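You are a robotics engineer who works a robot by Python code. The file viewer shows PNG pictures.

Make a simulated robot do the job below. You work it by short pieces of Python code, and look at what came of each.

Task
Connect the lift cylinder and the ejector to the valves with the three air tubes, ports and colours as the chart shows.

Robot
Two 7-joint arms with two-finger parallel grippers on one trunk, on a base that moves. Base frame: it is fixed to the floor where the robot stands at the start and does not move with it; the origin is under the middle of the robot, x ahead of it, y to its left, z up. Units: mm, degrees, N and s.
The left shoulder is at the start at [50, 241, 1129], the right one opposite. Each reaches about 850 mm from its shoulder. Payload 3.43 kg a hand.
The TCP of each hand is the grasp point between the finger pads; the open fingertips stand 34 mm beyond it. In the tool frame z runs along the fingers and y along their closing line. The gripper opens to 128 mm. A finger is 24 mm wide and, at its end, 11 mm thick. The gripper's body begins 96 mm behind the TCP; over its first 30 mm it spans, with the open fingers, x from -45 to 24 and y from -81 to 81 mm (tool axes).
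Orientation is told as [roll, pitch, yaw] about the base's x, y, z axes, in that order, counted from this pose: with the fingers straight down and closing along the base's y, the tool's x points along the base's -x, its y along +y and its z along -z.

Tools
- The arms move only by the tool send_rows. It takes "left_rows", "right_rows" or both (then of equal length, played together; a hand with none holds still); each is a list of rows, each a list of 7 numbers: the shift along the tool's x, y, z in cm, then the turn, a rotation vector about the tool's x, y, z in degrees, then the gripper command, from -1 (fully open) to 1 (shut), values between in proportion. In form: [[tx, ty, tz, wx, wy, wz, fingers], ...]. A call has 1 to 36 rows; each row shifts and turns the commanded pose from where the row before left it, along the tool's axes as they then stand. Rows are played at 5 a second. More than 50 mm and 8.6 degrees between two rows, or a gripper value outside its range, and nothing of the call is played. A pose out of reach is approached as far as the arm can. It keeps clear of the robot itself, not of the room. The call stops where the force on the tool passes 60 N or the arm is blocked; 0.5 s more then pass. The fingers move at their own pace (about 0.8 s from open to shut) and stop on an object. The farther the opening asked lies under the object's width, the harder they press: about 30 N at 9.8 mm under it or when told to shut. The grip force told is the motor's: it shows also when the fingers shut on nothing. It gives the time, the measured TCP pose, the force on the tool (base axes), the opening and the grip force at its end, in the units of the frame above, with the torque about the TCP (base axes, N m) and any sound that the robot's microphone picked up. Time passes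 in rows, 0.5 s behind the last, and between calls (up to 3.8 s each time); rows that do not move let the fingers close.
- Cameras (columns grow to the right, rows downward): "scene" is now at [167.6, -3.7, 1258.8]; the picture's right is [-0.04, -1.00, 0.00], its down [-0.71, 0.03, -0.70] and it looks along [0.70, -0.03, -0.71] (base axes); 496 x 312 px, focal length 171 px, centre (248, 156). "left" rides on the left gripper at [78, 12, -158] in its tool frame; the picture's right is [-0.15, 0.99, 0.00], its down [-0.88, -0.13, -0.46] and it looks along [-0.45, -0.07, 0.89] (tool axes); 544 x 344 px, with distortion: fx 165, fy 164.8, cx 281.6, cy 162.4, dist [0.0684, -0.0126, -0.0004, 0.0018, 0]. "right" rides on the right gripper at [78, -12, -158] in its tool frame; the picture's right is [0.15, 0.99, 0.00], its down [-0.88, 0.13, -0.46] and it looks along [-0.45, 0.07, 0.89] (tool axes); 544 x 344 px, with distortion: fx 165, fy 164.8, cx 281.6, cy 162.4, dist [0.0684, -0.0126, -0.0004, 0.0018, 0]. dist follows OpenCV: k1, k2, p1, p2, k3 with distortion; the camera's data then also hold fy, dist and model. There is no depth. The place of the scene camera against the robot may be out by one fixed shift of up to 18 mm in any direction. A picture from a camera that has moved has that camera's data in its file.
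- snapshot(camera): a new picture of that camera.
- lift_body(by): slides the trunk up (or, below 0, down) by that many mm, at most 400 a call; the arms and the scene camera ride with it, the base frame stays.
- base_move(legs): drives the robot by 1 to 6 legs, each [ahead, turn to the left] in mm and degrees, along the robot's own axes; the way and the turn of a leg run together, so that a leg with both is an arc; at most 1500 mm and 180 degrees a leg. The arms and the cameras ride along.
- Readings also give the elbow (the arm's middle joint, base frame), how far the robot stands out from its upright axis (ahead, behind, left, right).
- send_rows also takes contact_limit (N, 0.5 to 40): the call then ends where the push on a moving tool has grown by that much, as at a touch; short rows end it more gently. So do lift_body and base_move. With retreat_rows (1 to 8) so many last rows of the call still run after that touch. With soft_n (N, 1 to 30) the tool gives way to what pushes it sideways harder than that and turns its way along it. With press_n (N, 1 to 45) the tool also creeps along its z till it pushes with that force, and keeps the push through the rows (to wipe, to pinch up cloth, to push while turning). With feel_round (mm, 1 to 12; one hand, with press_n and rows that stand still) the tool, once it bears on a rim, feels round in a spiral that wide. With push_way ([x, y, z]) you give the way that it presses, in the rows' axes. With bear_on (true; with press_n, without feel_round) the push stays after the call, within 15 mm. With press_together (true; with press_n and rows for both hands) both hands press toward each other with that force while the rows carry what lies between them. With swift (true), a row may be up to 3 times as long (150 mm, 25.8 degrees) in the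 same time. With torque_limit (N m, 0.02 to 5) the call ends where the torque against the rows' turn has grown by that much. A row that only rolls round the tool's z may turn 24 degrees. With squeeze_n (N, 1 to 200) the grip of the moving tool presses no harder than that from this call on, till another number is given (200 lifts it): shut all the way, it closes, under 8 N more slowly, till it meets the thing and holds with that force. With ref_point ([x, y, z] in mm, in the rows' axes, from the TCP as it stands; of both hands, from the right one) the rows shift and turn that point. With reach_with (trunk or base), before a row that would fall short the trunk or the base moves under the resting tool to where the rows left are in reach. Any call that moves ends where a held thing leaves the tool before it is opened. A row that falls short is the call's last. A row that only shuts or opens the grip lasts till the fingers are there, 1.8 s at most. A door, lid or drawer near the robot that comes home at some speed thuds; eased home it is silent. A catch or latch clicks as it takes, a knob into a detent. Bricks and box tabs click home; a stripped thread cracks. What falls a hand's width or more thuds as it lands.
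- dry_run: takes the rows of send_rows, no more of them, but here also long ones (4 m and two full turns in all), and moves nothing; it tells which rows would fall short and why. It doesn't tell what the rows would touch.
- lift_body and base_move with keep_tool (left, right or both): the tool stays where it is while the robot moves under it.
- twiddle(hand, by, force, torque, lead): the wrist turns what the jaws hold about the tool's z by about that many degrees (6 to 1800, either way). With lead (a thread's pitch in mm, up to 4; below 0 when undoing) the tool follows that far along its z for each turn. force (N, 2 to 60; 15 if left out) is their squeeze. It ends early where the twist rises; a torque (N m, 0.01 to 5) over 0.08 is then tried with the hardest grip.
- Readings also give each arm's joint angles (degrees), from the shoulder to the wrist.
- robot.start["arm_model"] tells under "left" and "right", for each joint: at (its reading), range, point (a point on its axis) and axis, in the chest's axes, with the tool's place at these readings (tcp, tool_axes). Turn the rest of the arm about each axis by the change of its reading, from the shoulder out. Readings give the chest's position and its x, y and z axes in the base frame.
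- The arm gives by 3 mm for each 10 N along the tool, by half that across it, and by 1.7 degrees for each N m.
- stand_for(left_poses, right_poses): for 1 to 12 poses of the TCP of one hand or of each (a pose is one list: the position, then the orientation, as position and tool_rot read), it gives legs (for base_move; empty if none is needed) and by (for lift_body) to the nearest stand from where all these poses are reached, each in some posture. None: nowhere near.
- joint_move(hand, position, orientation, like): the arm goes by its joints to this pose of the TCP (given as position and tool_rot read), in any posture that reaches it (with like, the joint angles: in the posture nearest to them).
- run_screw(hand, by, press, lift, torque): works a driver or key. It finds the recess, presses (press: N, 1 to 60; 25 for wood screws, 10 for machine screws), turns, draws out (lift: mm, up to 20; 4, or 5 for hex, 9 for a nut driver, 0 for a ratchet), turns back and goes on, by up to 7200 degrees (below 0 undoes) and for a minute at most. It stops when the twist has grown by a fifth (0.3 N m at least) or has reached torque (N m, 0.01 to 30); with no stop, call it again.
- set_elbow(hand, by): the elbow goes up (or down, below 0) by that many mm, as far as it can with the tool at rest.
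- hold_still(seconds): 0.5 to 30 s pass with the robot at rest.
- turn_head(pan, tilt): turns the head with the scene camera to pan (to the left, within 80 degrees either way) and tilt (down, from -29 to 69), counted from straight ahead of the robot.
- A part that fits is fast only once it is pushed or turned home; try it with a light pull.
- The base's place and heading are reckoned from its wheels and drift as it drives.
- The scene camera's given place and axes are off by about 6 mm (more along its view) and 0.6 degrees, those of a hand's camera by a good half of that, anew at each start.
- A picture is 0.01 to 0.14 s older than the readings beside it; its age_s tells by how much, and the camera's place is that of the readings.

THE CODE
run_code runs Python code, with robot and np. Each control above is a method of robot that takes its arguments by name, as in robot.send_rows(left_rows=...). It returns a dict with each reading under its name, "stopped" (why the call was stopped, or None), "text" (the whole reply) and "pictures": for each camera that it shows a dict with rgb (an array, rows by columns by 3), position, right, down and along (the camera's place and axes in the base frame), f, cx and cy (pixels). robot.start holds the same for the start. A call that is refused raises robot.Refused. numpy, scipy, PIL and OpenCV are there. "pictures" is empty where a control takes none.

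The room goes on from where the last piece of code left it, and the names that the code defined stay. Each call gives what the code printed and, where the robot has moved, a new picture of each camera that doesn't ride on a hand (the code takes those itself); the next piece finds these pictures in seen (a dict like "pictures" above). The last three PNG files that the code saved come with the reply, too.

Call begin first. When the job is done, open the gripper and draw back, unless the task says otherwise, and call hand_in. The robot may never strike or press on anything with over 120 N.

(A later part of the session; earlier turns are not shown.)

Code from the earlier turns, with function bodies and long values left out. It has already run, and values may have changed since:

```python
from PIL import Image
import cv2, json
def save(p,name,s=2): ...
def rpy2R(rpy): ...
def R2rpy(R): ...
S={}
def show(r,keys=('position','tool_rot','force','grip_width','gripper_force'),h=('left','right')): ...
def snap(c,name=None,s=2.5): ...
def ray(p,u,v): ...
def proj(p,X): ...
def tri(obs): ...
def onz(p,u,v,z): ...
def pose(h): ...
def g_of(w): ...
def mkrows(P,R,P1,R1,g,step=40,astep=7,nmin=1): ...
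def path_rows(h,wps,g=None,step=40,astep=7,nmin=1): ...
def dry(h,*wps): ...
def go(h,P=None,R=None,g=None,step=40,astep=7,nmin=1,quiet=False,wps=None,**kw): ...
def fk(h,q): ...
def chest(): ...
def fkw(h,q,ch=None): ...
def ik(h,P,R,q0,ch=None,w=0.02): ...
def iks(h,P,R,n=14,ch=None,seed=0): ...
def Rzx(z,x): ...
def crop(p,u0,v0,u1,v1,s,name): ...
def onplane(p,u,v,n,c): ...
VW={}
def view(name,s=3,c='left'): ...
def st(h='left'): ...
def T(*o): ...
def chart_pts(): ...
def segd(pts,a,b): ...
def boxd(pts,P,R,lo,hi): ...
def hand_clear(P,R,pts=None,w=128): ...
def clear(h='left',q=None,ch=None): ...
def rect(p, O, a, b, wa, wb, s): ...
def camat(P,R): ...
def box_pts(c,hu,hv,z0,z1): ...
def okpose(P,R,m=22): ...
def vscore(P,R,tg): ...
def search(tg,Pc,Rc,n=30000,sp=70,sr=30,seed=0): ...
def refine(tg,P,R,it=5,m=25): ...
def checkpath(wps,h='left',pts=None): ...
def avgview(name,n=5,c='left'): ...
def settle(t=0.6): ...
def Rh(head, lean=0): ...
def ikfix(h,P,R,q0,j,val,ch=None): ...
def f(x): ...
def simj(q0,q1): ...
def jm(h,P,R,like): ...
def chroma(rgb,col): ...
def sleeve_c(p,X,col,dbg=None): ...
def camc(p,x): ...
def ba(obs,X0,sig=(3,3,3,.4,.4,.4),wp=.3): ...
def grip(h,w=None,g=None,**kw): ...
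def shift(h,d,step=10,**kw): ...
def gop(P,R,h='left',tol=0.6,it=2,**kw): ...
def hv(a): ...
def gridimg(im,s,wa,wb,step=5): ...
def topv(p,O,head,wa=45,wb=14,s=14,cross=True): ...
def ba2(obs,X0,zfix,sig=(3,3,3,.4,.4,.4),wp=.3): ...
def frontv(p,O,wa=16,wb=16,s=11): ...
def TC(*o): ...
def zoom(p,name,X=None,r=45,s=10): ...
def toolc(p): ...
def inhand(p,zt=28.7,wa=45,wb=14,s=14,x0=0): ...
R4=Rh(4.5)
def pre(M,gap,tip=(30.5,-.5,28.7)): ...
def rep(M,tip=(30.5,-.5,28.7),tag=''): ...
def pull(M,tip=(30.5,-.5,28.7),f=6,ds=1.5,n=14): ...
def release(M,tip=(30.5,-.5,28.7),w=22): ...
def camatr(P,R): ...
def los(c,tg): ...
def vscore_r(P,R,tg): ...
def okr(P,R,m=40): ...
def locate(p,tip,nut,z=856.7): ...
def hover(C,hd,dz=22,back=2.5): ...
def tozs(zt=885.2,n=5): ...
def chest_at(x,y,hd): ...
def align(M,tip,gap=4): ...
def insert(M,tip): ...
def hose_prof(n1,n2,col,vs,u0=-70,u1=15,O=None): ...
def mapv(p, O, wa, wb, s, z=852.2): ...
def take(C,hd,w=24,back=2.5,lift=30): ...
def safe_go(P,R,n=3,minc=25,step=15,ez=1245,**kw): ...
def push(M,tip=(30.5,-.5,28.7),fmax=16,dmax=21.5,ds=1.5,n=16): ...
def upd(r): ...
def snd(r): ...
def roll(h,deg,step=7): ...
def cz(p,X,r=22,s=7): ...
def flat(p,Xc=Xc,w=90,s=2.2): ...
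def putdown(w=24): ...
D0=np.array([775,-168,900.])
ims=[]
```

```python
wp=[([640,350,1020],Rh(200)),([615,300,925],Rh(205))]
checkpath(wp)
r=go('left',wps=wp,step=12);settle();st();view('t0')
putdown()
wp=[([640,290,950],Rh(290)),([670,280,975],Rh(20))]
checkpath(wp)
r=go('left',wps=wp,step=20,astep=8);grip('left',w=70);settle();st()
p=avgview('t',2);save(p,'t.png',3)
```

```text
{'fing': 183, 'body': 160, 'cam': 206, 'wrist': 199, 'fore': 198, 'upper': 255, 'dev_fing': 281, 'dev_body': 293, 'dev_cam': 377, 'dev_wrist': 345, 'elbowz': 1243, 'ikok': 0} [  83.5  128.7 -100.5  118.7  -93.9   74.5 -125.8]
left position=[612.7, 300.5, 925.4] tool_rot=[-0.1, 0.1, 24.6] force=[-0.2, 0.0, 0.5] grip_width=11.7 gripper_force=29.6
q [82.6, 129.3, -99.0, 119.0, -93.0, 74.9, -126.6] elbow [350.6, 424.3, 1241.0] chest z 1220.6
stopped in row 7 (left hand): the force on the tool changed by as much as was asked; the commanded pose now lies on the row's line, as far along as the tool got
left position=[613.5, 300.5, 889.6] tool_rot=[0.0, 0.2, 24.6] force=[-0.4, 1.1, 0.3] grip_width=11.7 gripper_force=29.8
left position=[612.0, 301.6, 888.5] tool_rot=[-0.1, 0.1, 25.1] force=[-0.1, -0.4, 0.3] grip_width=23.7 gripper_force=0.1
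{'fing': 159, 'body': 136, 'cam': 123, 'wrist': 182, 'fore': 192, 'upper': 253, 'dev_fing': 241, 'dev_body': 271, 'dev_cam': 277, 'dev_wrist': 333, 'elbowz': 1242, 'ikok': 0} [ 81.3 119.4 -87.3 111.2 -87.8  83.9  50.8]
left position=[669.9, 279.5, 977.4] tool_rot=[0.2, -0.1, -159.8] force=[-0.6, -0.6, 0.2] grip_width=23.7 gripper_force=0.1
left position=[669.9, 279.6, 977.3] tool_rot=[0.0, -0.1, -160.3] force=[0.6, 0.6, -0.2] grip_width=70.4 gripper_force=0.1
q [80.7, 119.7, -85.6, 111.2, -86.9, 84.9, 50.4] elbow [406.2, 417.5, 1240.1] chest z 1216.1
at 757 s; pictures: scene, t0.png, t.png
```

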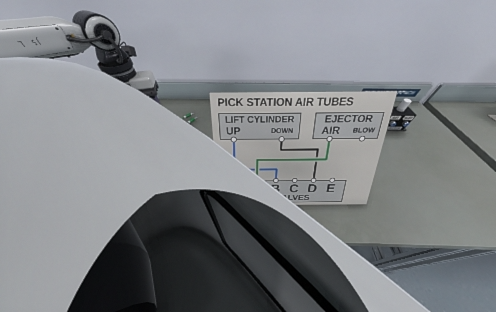

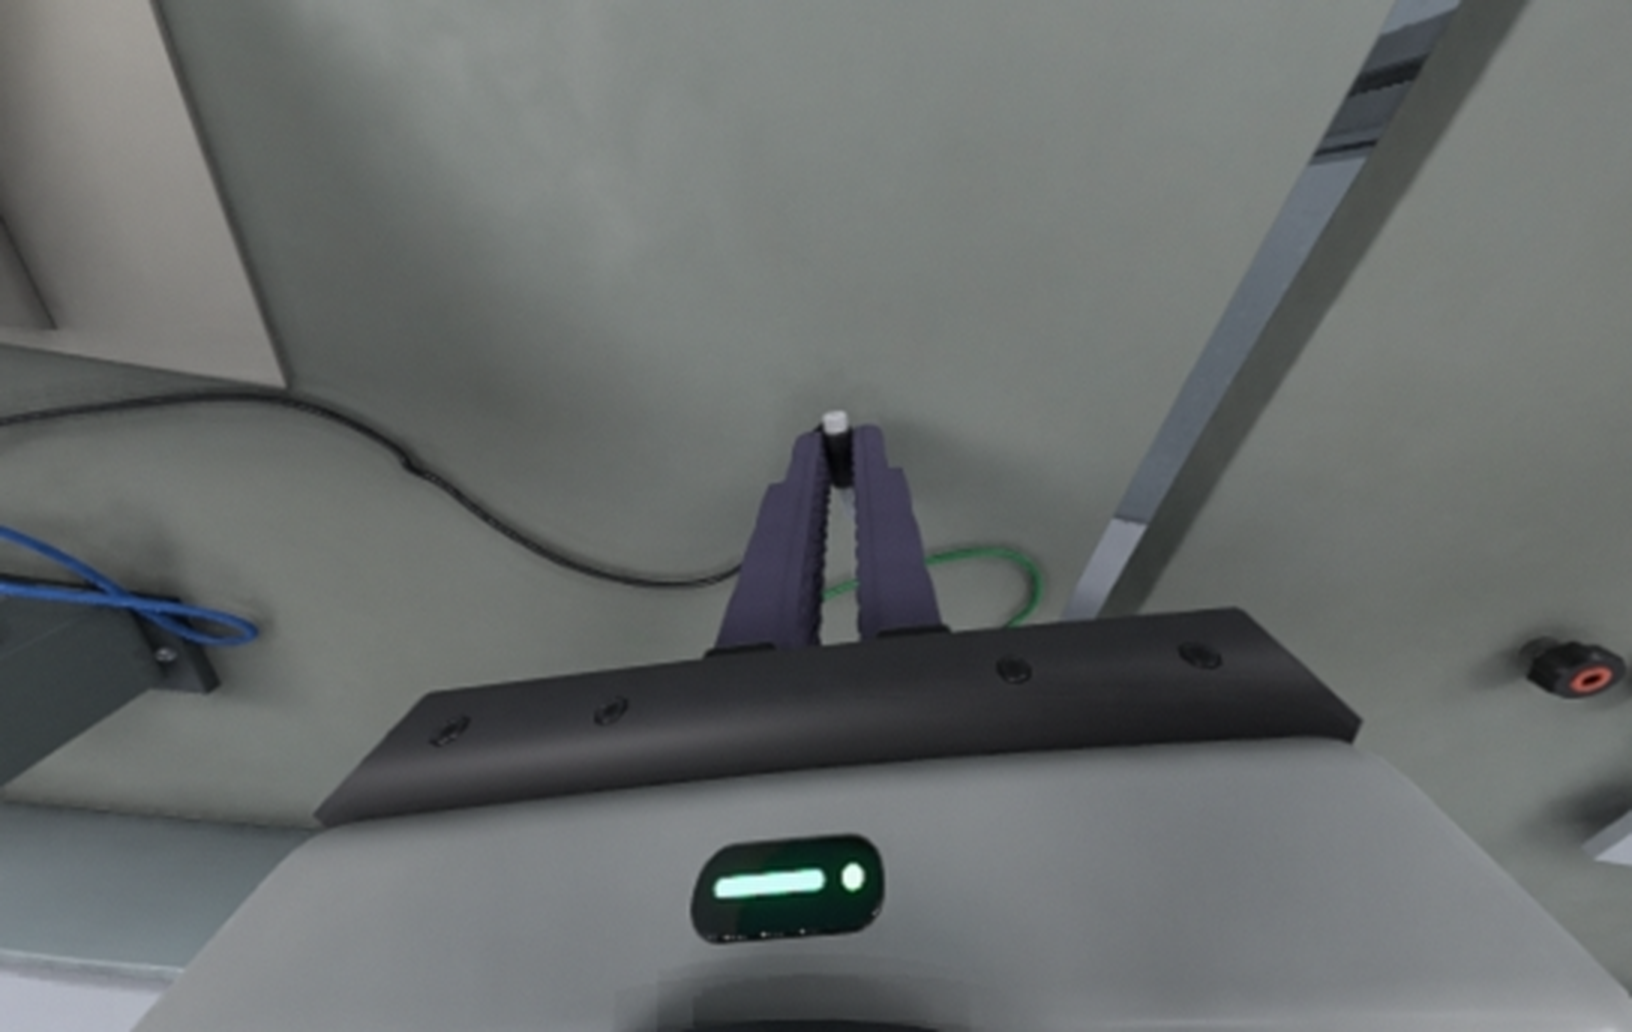

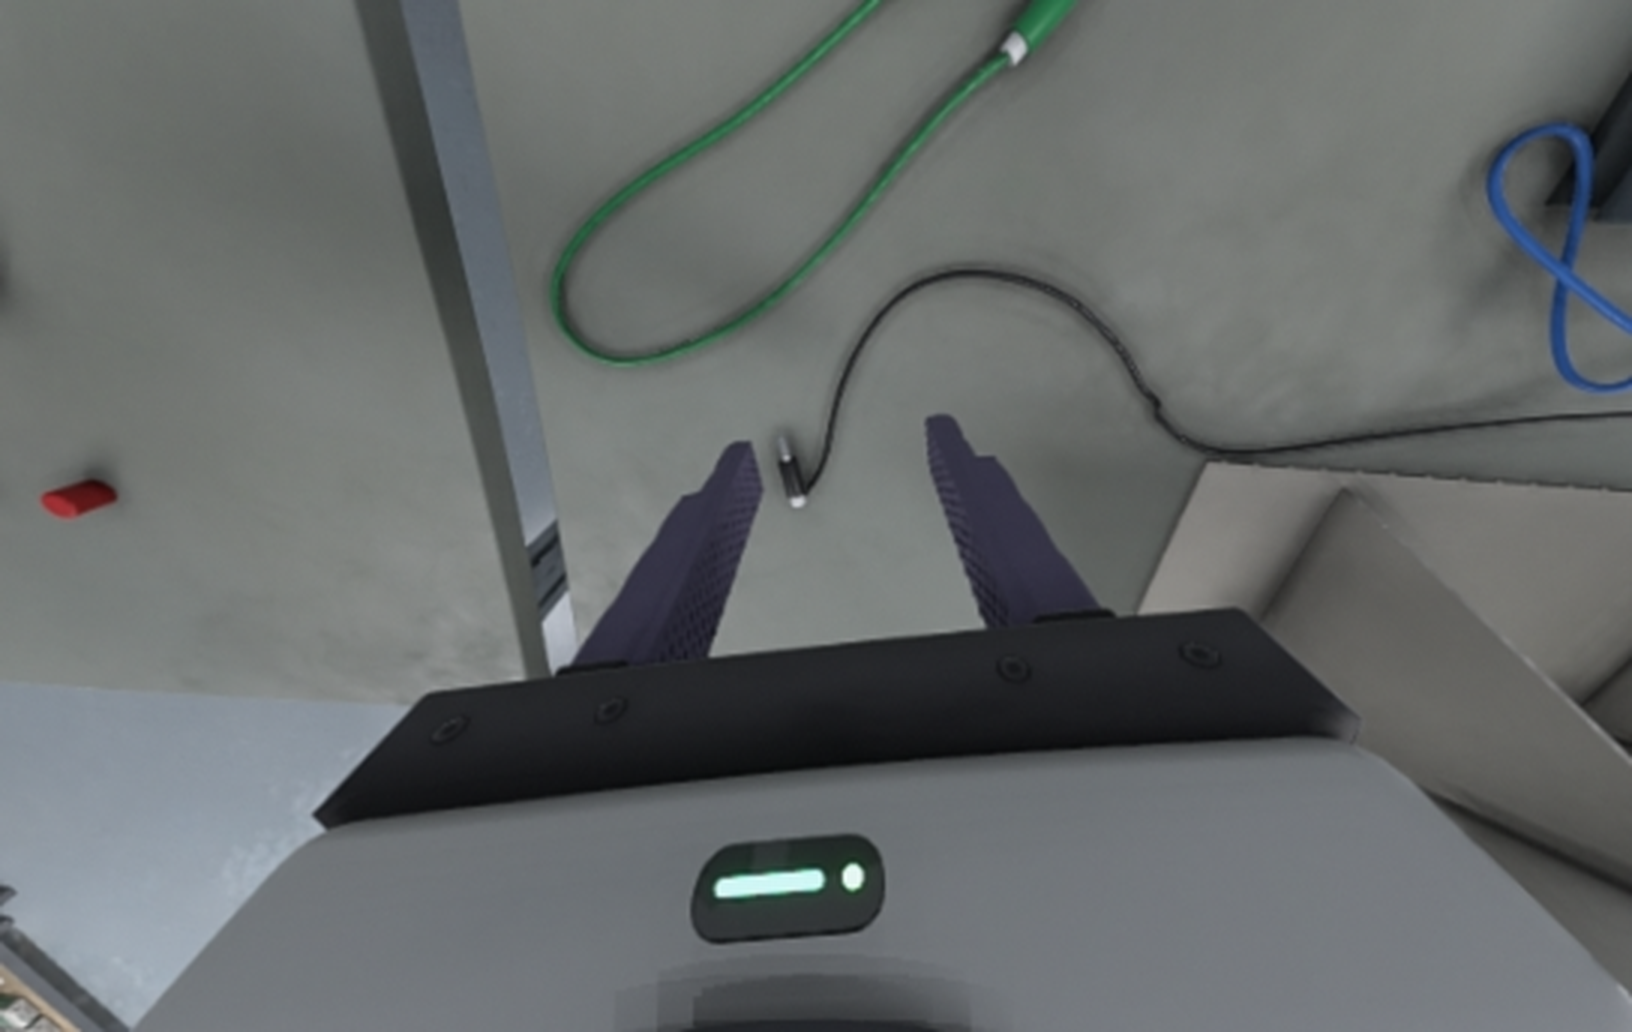

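```python
Ck,hk=locate(VW['t'],(783,438),(797,501));print(Ck)
p=hover(Ck,hk,28)
```

```text
len 43.1 head 20.1
[608.9 299.6 856.7]
left position=[605.6, 299.8, 913.2] tool_rot=[0.0, 0.4, -160.4] force=[0.2, -1.3, 0.7] grip_width=70.4 gripper_force=0.1
q [78.7, 129.5, -100.3, 120.4, -93.7, 69.6, 49.7] elbow [348.5, 422.3, 1253.5] chest z 1221.8
at 762 s; pictures: scene, c1.png
```

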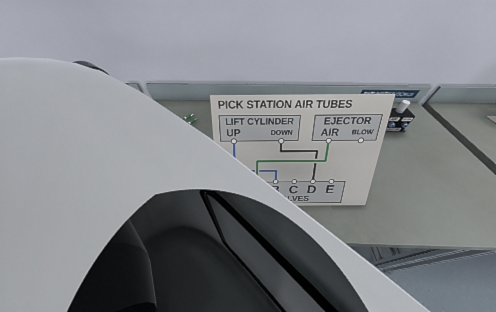

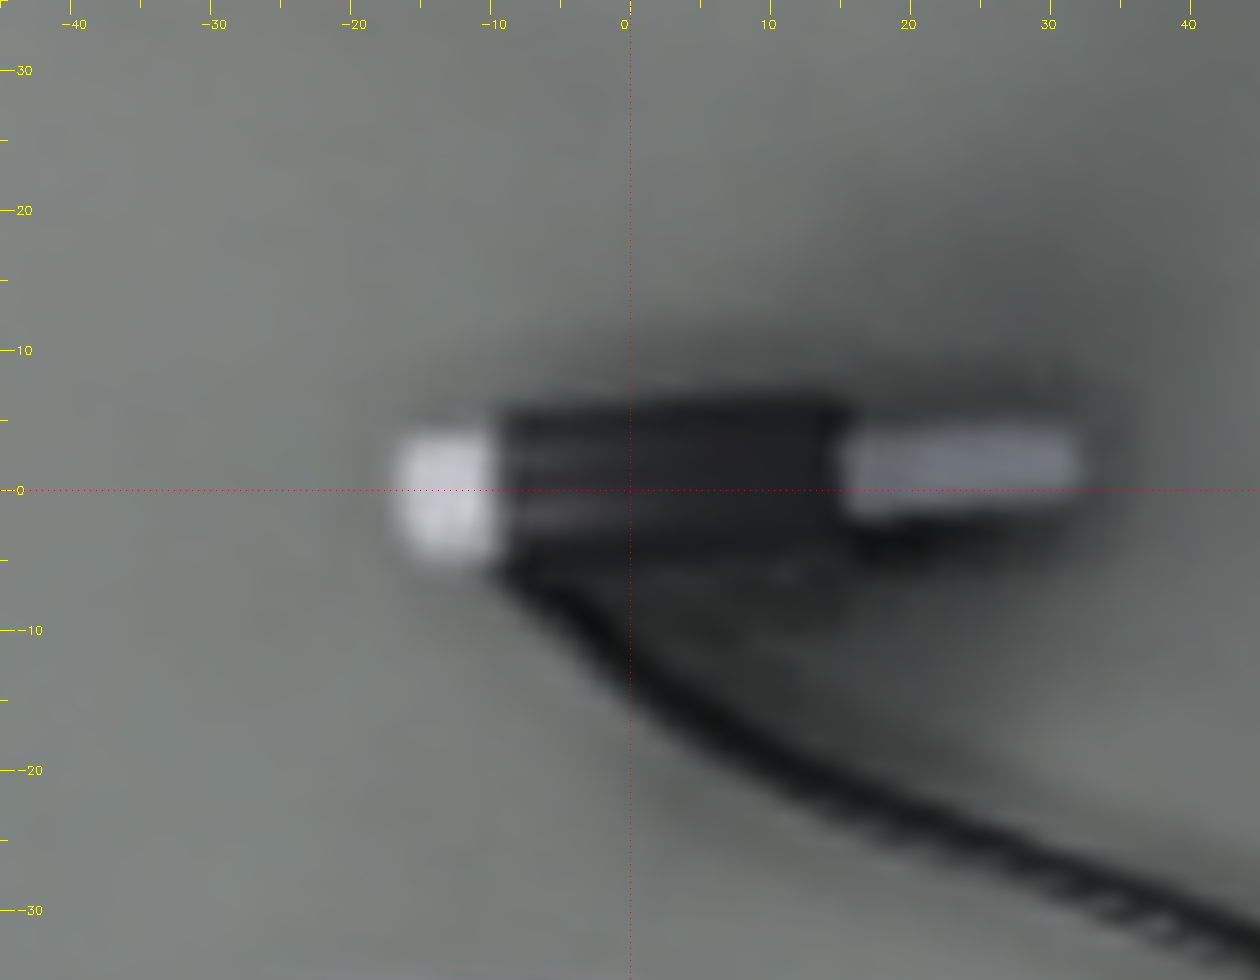

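```python
H=Ck+hv(hk)*36+hv(hk+90)*-29.5;Hh=hk-17;Rk=Rh(Hh)
grip('left',w=14)
gop(np.r_[H[:2],899],Rk,step=10);p=avgview('t',2)
Image.fromarray(topv(p,np.r_[H[:2],852.2],Hh,wb=35)).save('c1.png')
```

```text
left position=[605.6, 299.8, 913.2] tool_rot=[0.0, 0.4, -160.4] force=[-1.0, 0.2, 0.1] grip_width=13.9 gripper_force=0.0
left position=[651.8, 284.2, 898.4] tool_rot=[0.0, 0.4, -177.0] force=[0.2, -0.1, 0.2] grip_width=13.9 gripper_force=0.0
at 768 s; pictures: scene, c1.png
```

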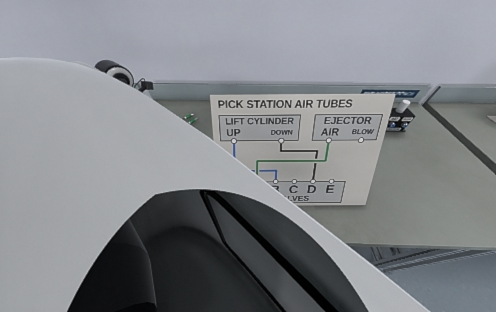

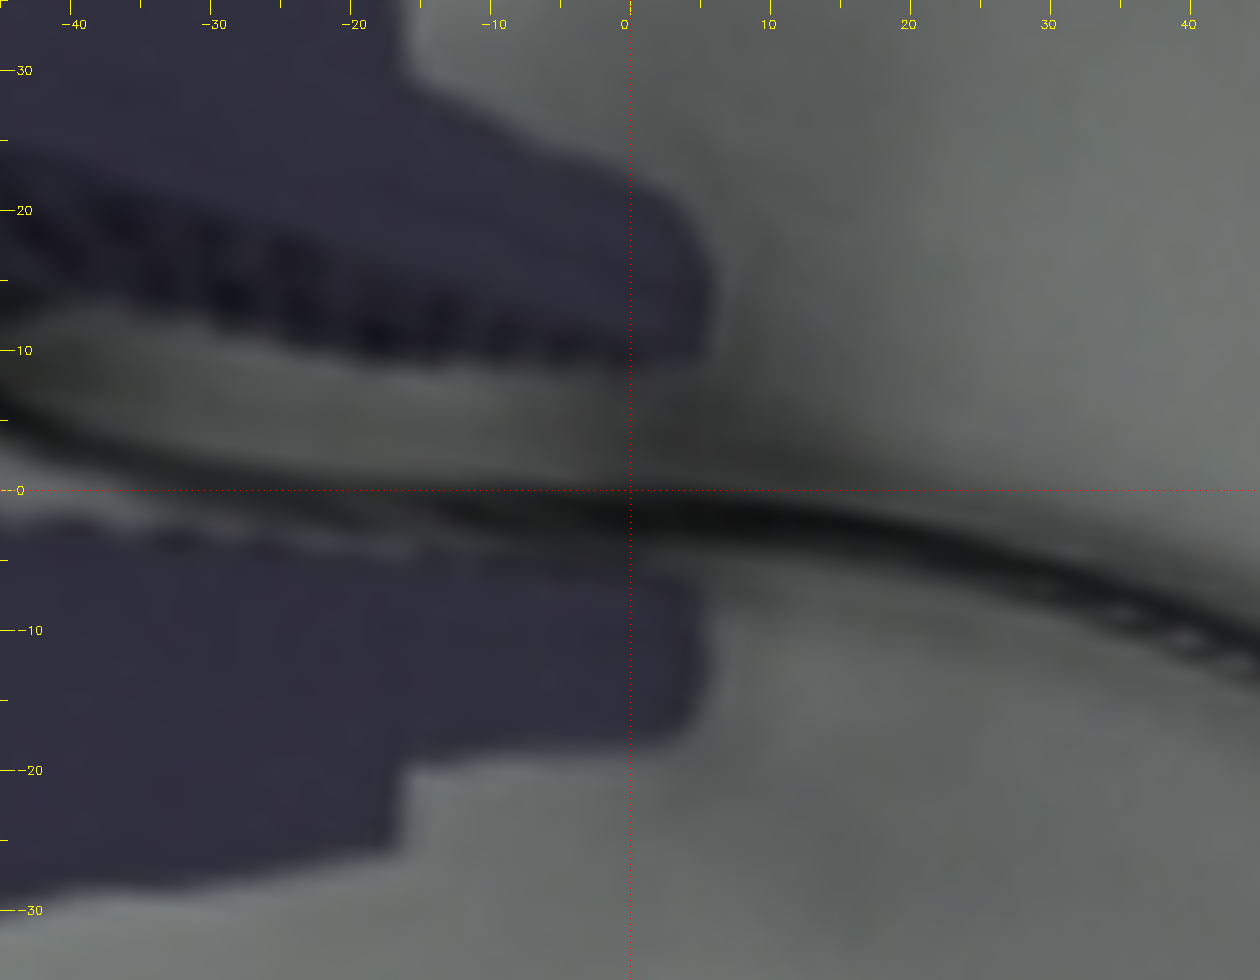

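```python
st()
p=view('c1')
```

```text
q [79.0, 119.6, -101.1, 112.4, -93.0, 68.6, 34.9] elbow [406.1, 416.3, 1243.9] chest z 1220.1
at 768 s; pictures: c1.png
```

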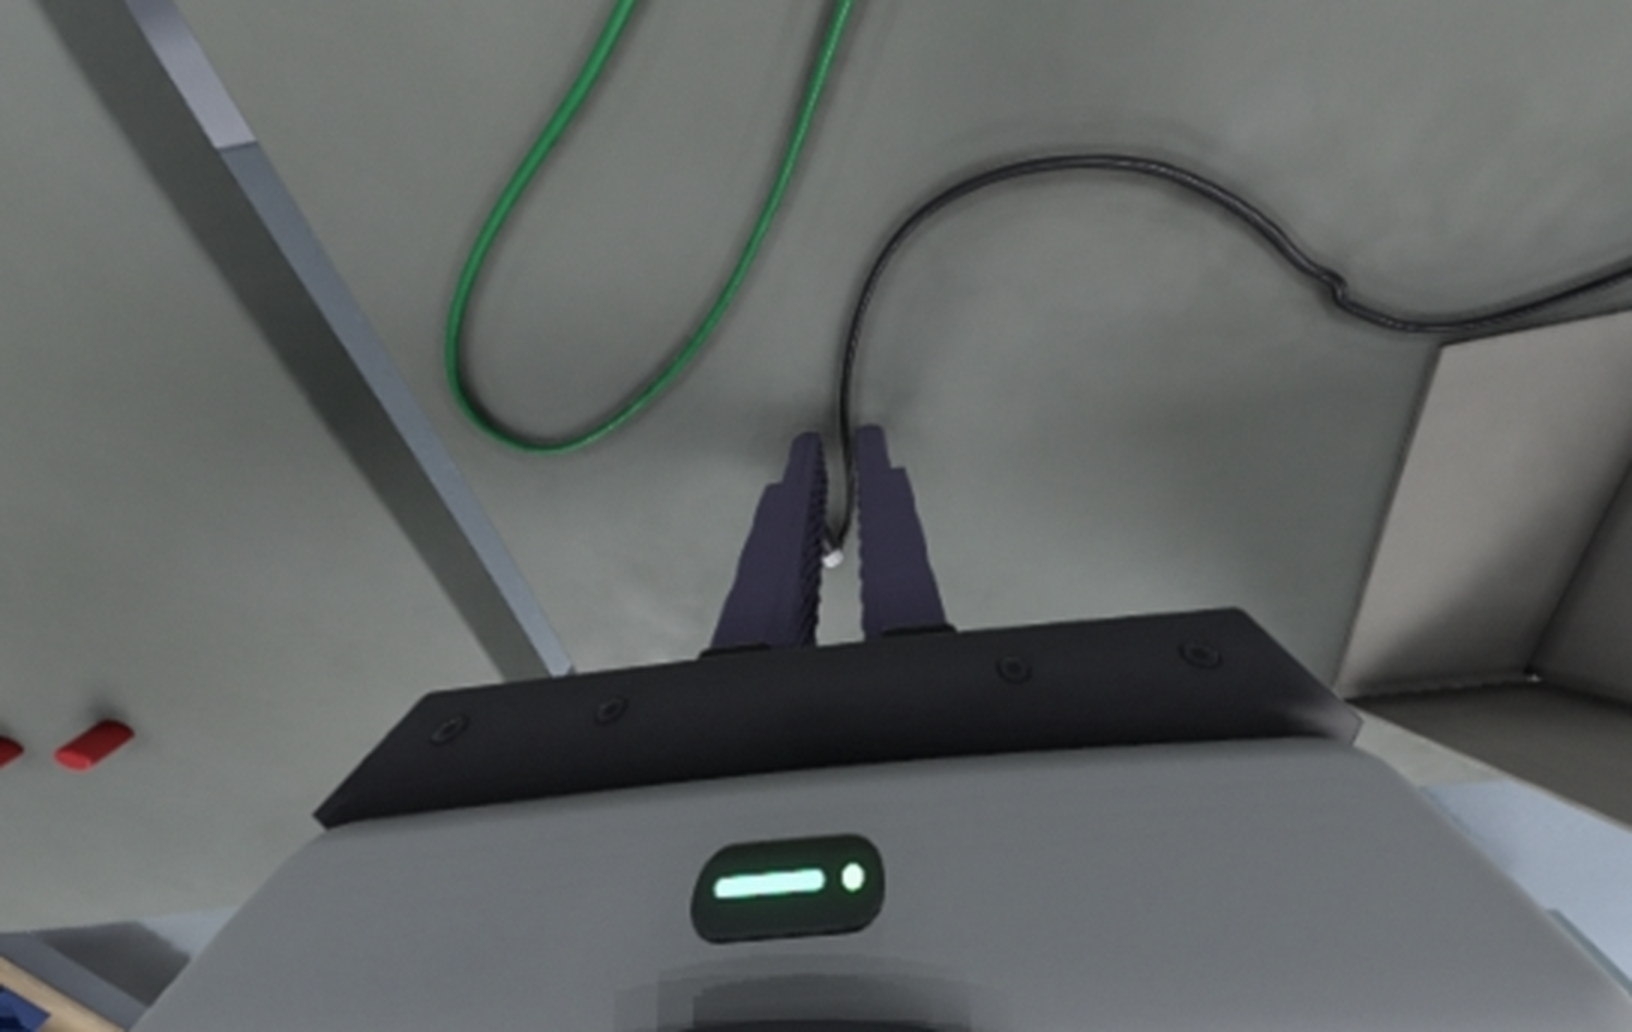

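```python
print(pose('left'), Hh)
```

```text
(array([651.8, 284.2, 898.4]), array([[ 1. ,  0.1,  0. ],
       [ 0.1, -1. ,  0. ],
       [ 0. ,  0. , -1. ]])) 3.0505810784628267
at 768 s; pictures: none, as the robot has not moved
```

```python
P,R=pose('left')
r=shift('left',hv(Hh-90)*1.5+[0,0,-7],step=3);settle()
r=shift('left',[0,0,-10],step=.7,contact_limit=2.5);print(r['stopped']);settle();show(S,h='left')
shift('left',[0,0,.4],step=.4);settle();show(S,h='left')
grip('left',w=1.0);settle();show(S,h='left')
p=view('c1')
```

```text
stopped in row 12 (left hand): the force on the tool changed by as much as was asked; the commanded pose now lies on the row's line, as far along as the tool got
left position=[651.6, 282.3, 883.3] tool_rot=[0.0, 0.4, -177.1] force=[-0.2, 0.1, 1.1] grip_width=13.9 gripper_force=0.2
left position=[651.6, 282.4, 883.3] tool_rot=[0.0, 0.4, -177.0] force=[0.6, 0.0, -1.0] grip_width=13.9 gripper_force=0.1
left position=[651.7, 282.2, 883.3] tool_rot=[-0.2, 0.3, -177.0] force=[-0.2, -0.2, -0.1] grip_width=3.4 gripper_force=30.4
left position=[651.7, 282.3, 883.3] tool_rot=[-0.2, 0.3, -177.0] force=[0.2, 0.1, -0.4] grip_width=3.4 gripper_force=29.8
at 776 s; pictures: scene, c1.png
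```

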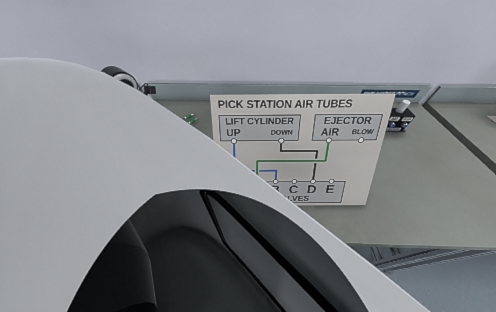

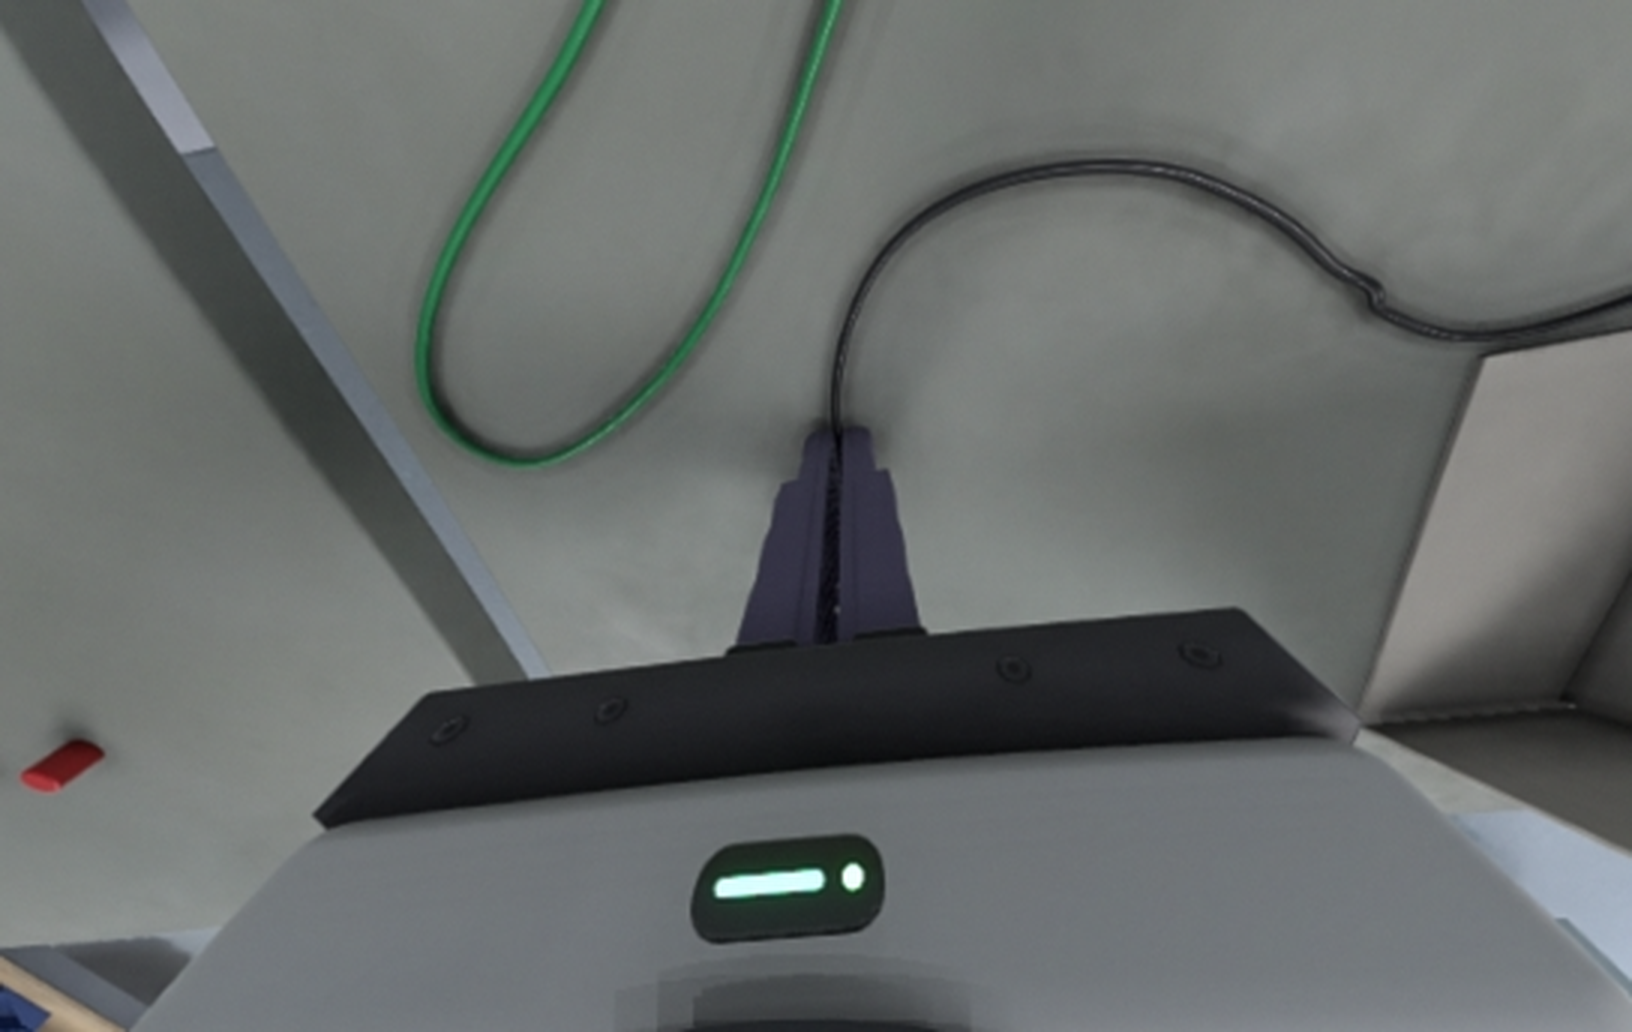

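```python
P,R=pose('left')
w1=(P+[0,0,6],Rh(3)); w2=(np.array([632,250,890.]),Rh(-35)); w3=(np.array([622,215,890.]),Rh(-70))
checkpath([w1,w2,w3])
```

```text
{'fing': 130, 'body': 108, 'cam': 49, 'wrist': 113, 'fore': 110, 'upper': 253, 'dev_fing': 251, 'dev_body': 243, 'dev_cam': 204, 'dev_wrist': 261, 'elbowz': 1242, 'ikok': 0} [  75.5  115.2 -100.3  123.8  -98.2   67.2  -21.2]
at 776 s; pictures: none, as the robot has not moved
```

```python
r=go('left',*w1,step=3)
r=go('left',wps=[w2,w3],step=5,astep=4,contact_limit=6);settle();st();print(clear())
p=view('c1')
```

```text
left position=[650.9, 283.6, 890.0] tool_rot=[-0.1, -0.2, -177.0] force=[-0.8, 0.1, -1.1] grip_width=3.4 gripper_force=30.1
left position=[622.0, 214.4, 889.4] tool_rot=[-0.2, 0.2, 110.0] force=[0.7, 0.2, -0.1] grip_width=3.4 gripper_force=30.0
q [72.2, 115.5, -97.4, 124.1, -97.3, 66.0, -21.2] elbow [424.6, 407.8, 1247.9] chest z 1217.0
{'fing': 133, 'body': 110, 'cam': 49, 'wrist': 114, 'fore': 111, 'upper': 251}
at 781 s; pictures: scene, c1.png
```

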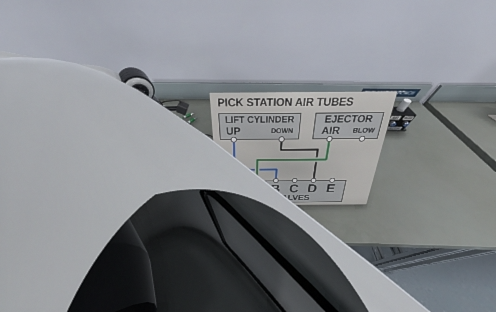

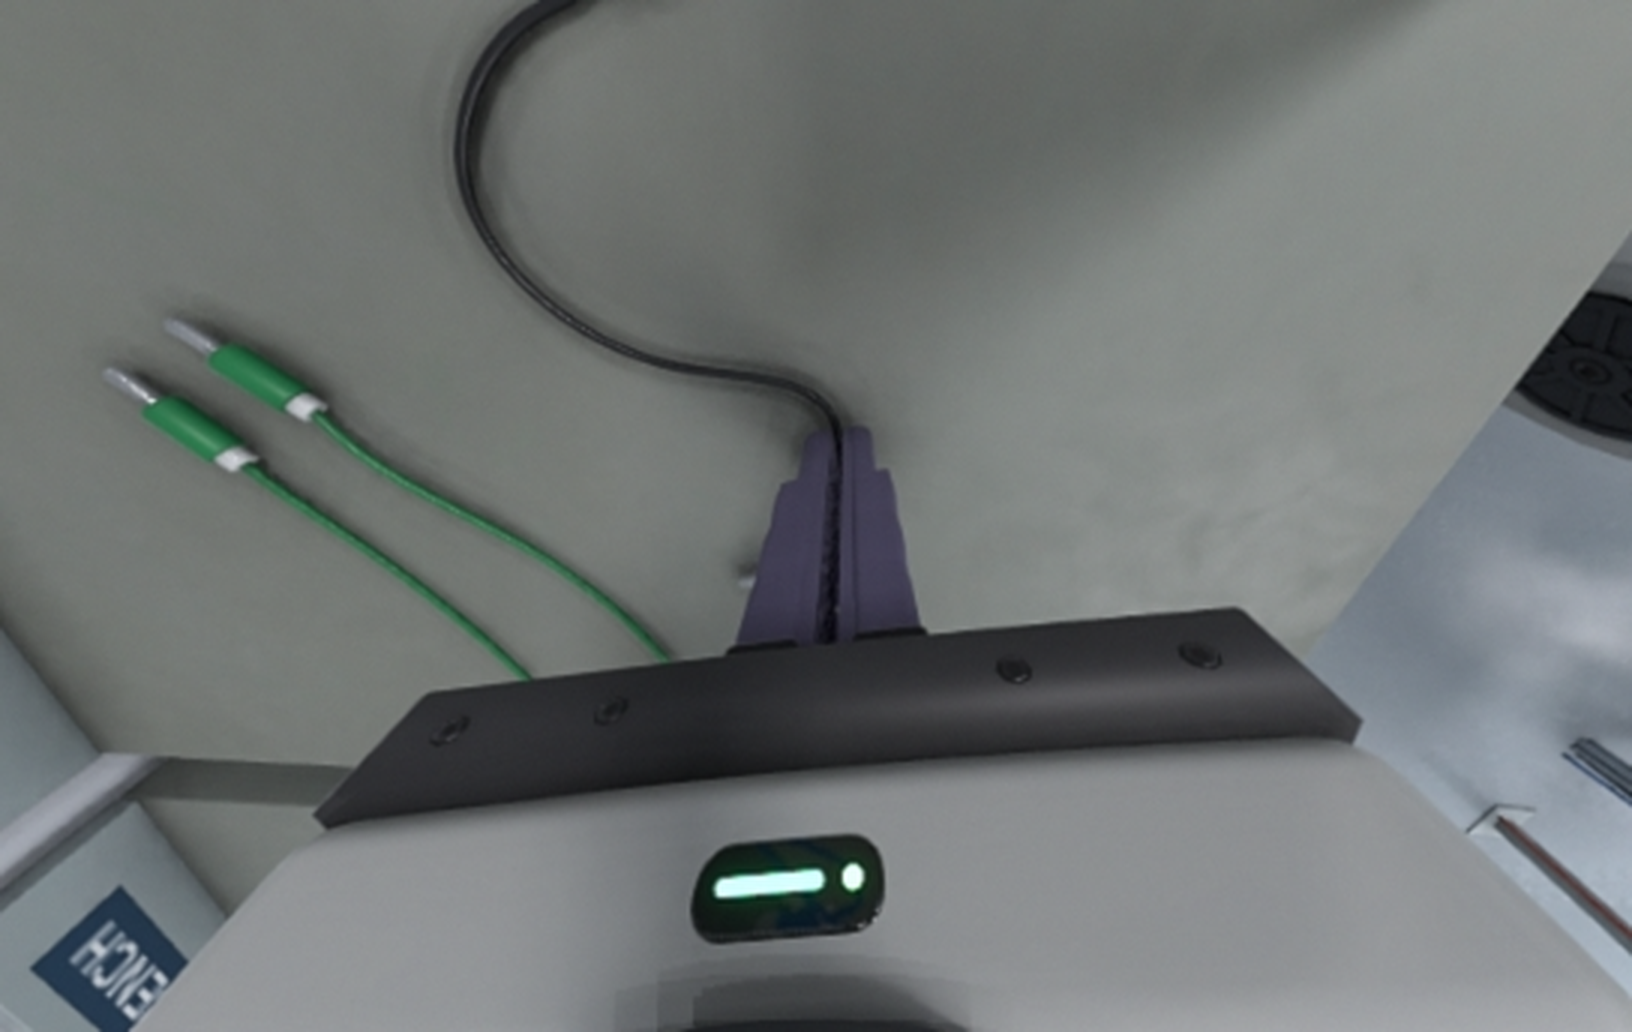

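```python
shift('left',[0,0,-3],step=1.5,contact_limit=3);grip('left',w=14);settle(.8)
shift('left',[0,0,45],step=8)
go('left',np.array([600,265,950.]),Rh(0),step=15);settle();print(clear())
p=view('c1')
```

```text
left position=[621.5, 214.2, 887.8] tool_rot=[-0.1, 0.2, 110.0] force=[0.0, -0.1, 0.0] grip_width=14.2 gripper_force=0.1
left position=[600.7, 264.6, 949.2] tool_rot=[-0.1, 0.1, -179.9] force=[0.3, -1.1, 0.7] grip_width=14.2 gripper_force=0.0
{'fing': 136, 'body': 129, 'cam': 174, 'wrist': 164, 'fore': 169, 'upper': 254}
at 789 s; pictures: scene, c1.png
```

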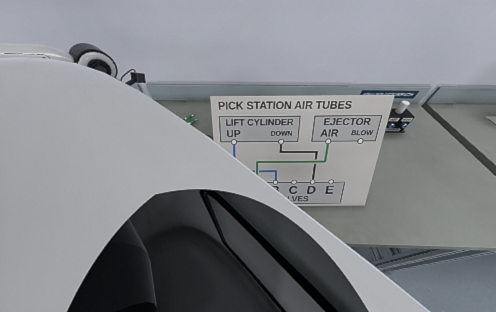

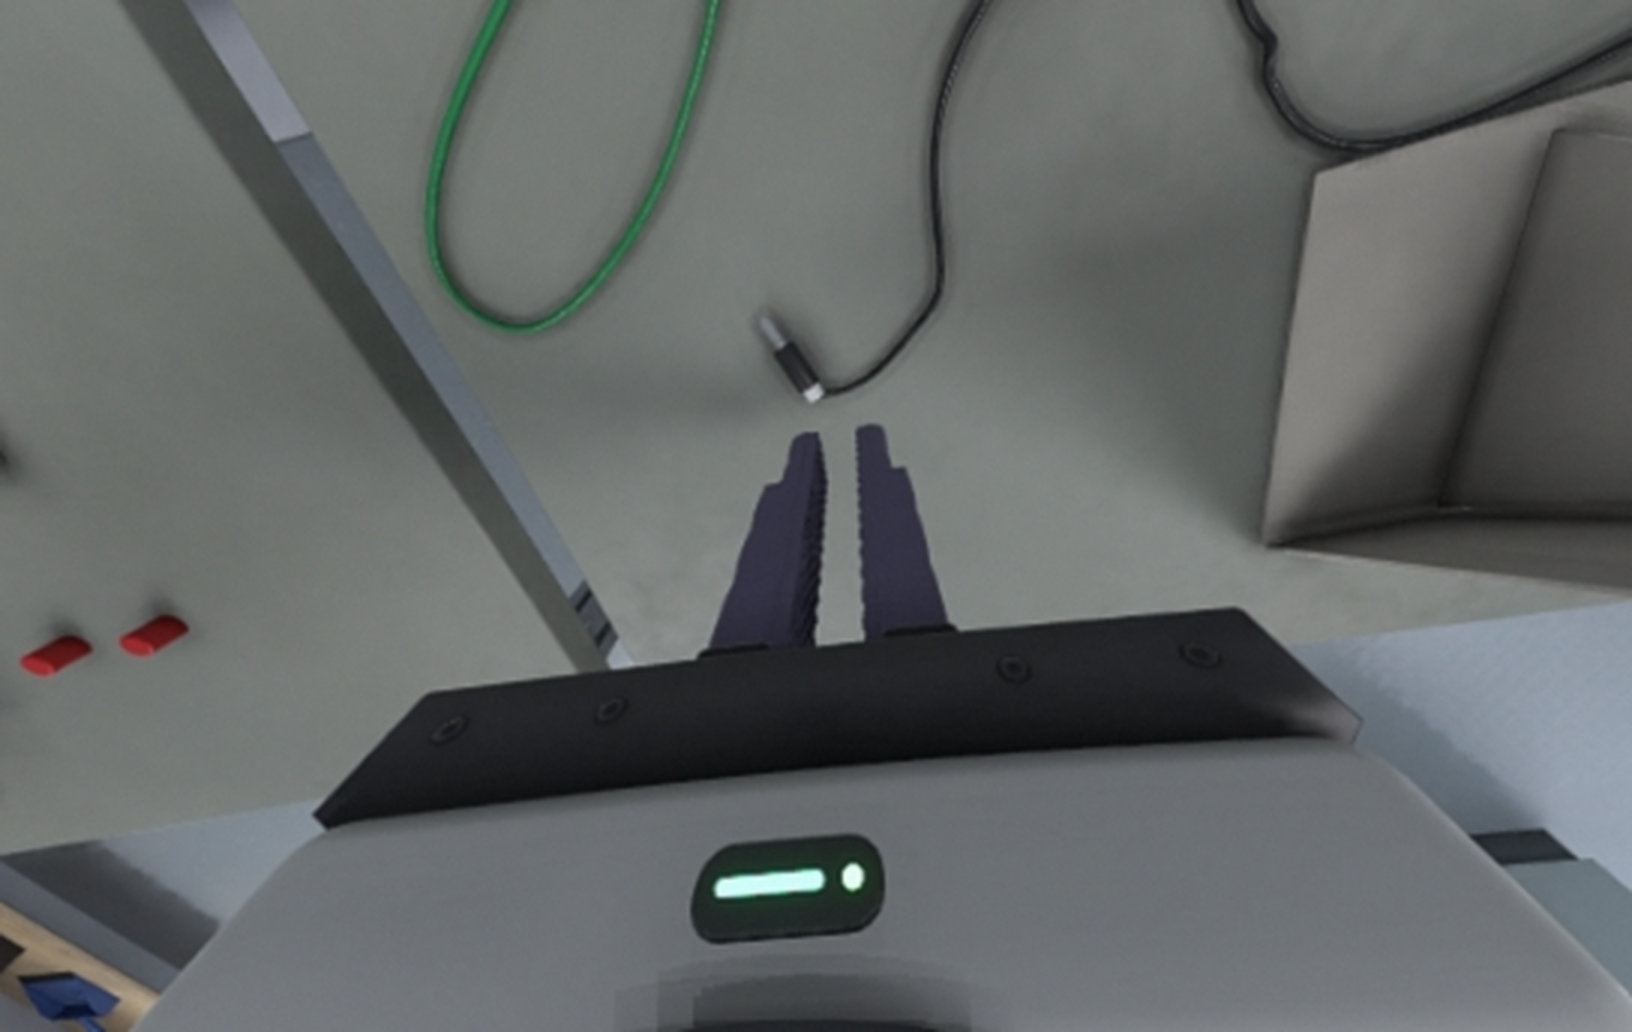

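```python
Ck,hk=locate(VW['c1'],(762,316),(815,396));print(Ck,hk)
grip('left',w=40)
p=hover(Ck,hk,25)
```

```text
len 45.7 head 23.5
[621.8 283.2 856.7] 23.4958863658368
left position=[600.6, 264.7, 949.1] tool_rot=[-0.1, 0.0, 180.0] force=[-0.6, 0.1, 0.6] grip_width=40.3 gripper_force=0.1
left position=[621.0, 280.7, 910.2] tool_rot=[0.0, -0.2, -156.3] force=[-0.1, 0.2, -0.6] grip_width=40.3 gripper_force=0.1
q [74.6, 124.0, -98.6, 118.8, -92.6, 67.3, 57.4] elbow [380.5, 415.4, 1259.8] chest z 1223.9
at 794 s; pictures: scene, c1.png
```

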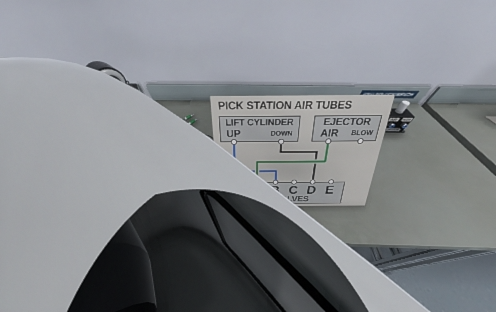

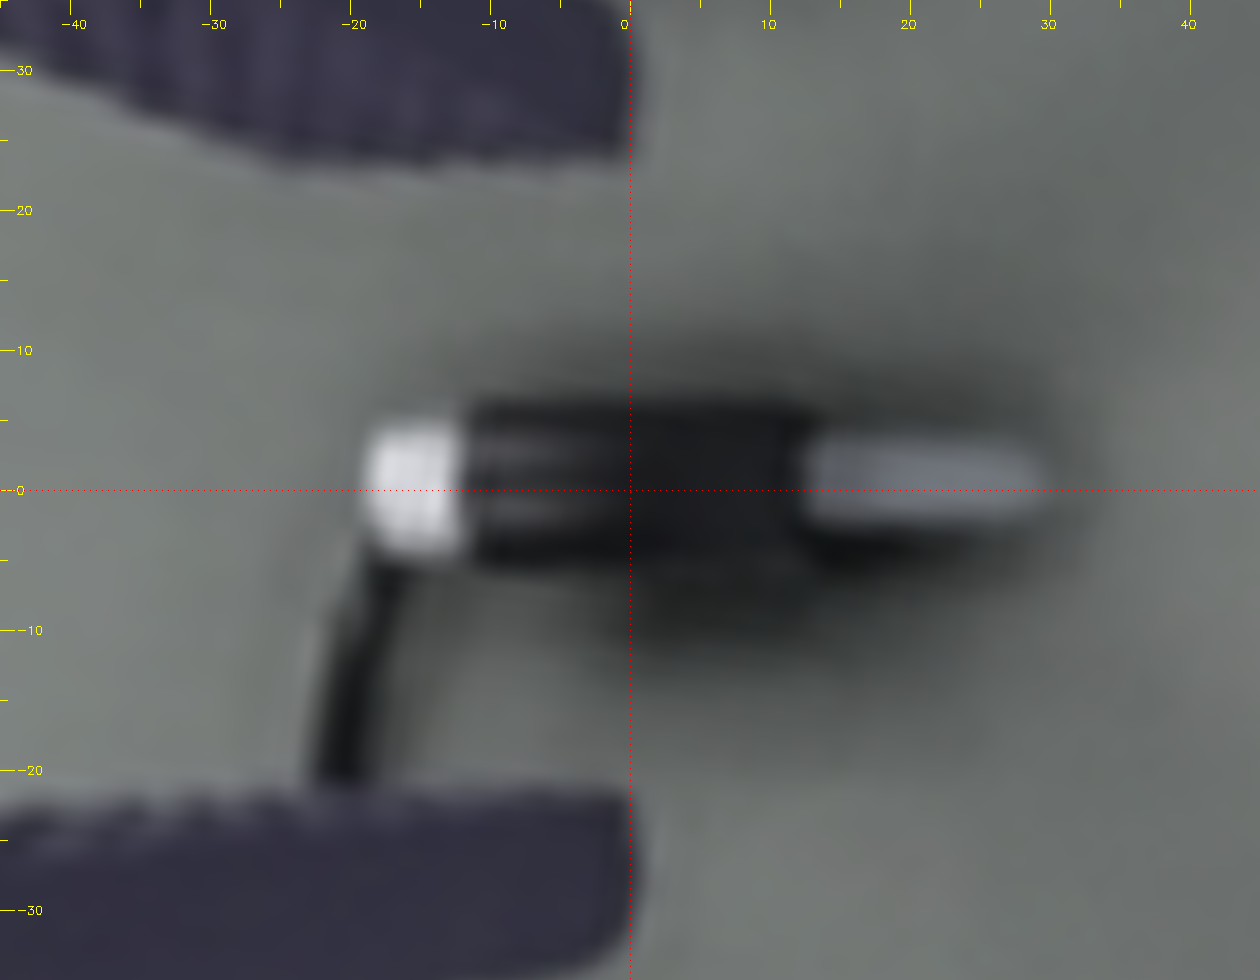

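```python
Ck=Ck+hv(hk)*.3+hv(hk+90)*.5;hk+=.7
zt=take(Ck,hk,w=24);print(zt)
```

```text
left position=[621.0, 280.8, 910.3] tool_rot=[0.0, -0.2, -156.3] force=[-0.4, -0.2, 0.6] grip_width=24.2 gripper_force=0.0
left position=[619.3, 283.0, 901.1] tool_rot=[0.2, 0.1, -155.8] force=[0.4, 0.3, 0.0] grip_width=24.2 gripper_force=0.1
left position=[620.6, 283.1, 888.3] tool_rot=[0.2, 0.1, -155.9] force=[-0.8, 0.0, -0.8] grip_width=24.2 gripper_force=0.2
z 888.6 [-0.8, 0.0, -0.8]
z 885.4 [-0.8, -0.1, -0.5]
left position=[622.6, 282.3, 884.7] tool_rot=[0.2, 0.1, -155.9] force=[-0.1, 0.5, 0.2] grip_width=11.6 gripper_force=29.8
left position=[622.7, 282.3, 884.7] tool_rot=[0.2, 0.1, -155.9] force=[1.0, -1.1, 0.3] grip_width=11.6 gripper_force=30.0
z at grip 885.4293373888399
left position=[621.6, 283.7, 913.8] tool_rot=[0.2, 0.1, -155.9] force=[0.1, 0.5, 0.1] grip_width=11.6 gripper_force=30.0
28.729337388839895
at 810 s; pictures: scene, c1.png
```

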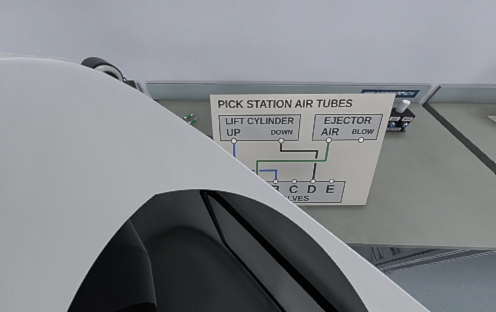

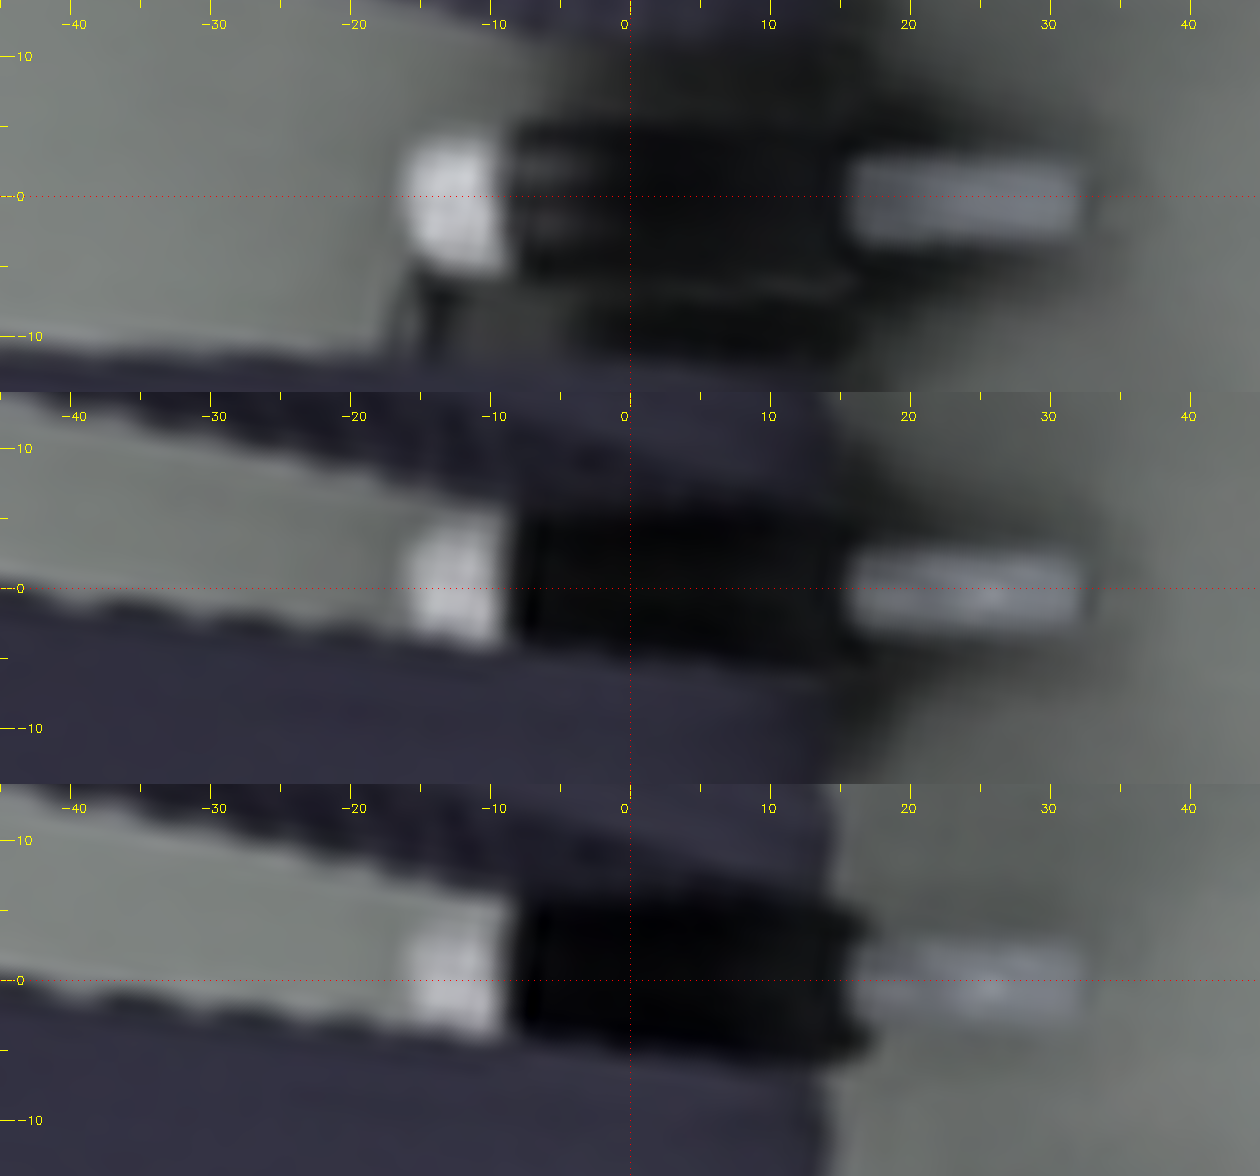

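```python
TIP=(31.3,-0.3,zt)
P,R=pose('left')
w=[(np.array([625,280,960.]),Rh(15)),(np.array([700,200,985.]),R4),(np.array([755,130,985.]),R4)]
checkpath(w)
r=go('left',wps=w,step=12,contact_limit=8);settle();st();print(clear())
p=view('c1')
```

```text
{'fing': 101, 'body': 61, 'cam': 149, 'wrist': 97, 'fore': 118, 'upper': 217, 'dev_fing': 74, 'dev_body': 165, 'dev_cam': 225, 'dev_wrist': 216, 'elbowz': 1221, 'ikok': 0} [ 76.   89.8 -76.   99.4 -90.   90.   53.1]
left position=[756.5, 128.3, 986.4] tool_rot=[-0.1, 0.1, -175.2] force=[-0.2, 0.5, -1.3] grip_width=11.6 gripper_force=29.6
q [78.6, 89.6, -79.0, 99.2, -90.3, 89.7, 53.7] elbow [543.3, 340.5, 1223.2] chest z 1225.8
{'fing': 116, 'body': 84, 'cam': 163, 'wrist': 97, 'fore': 119, 'upper': 217}
at 821 s; pictures: scene, c1.png
```

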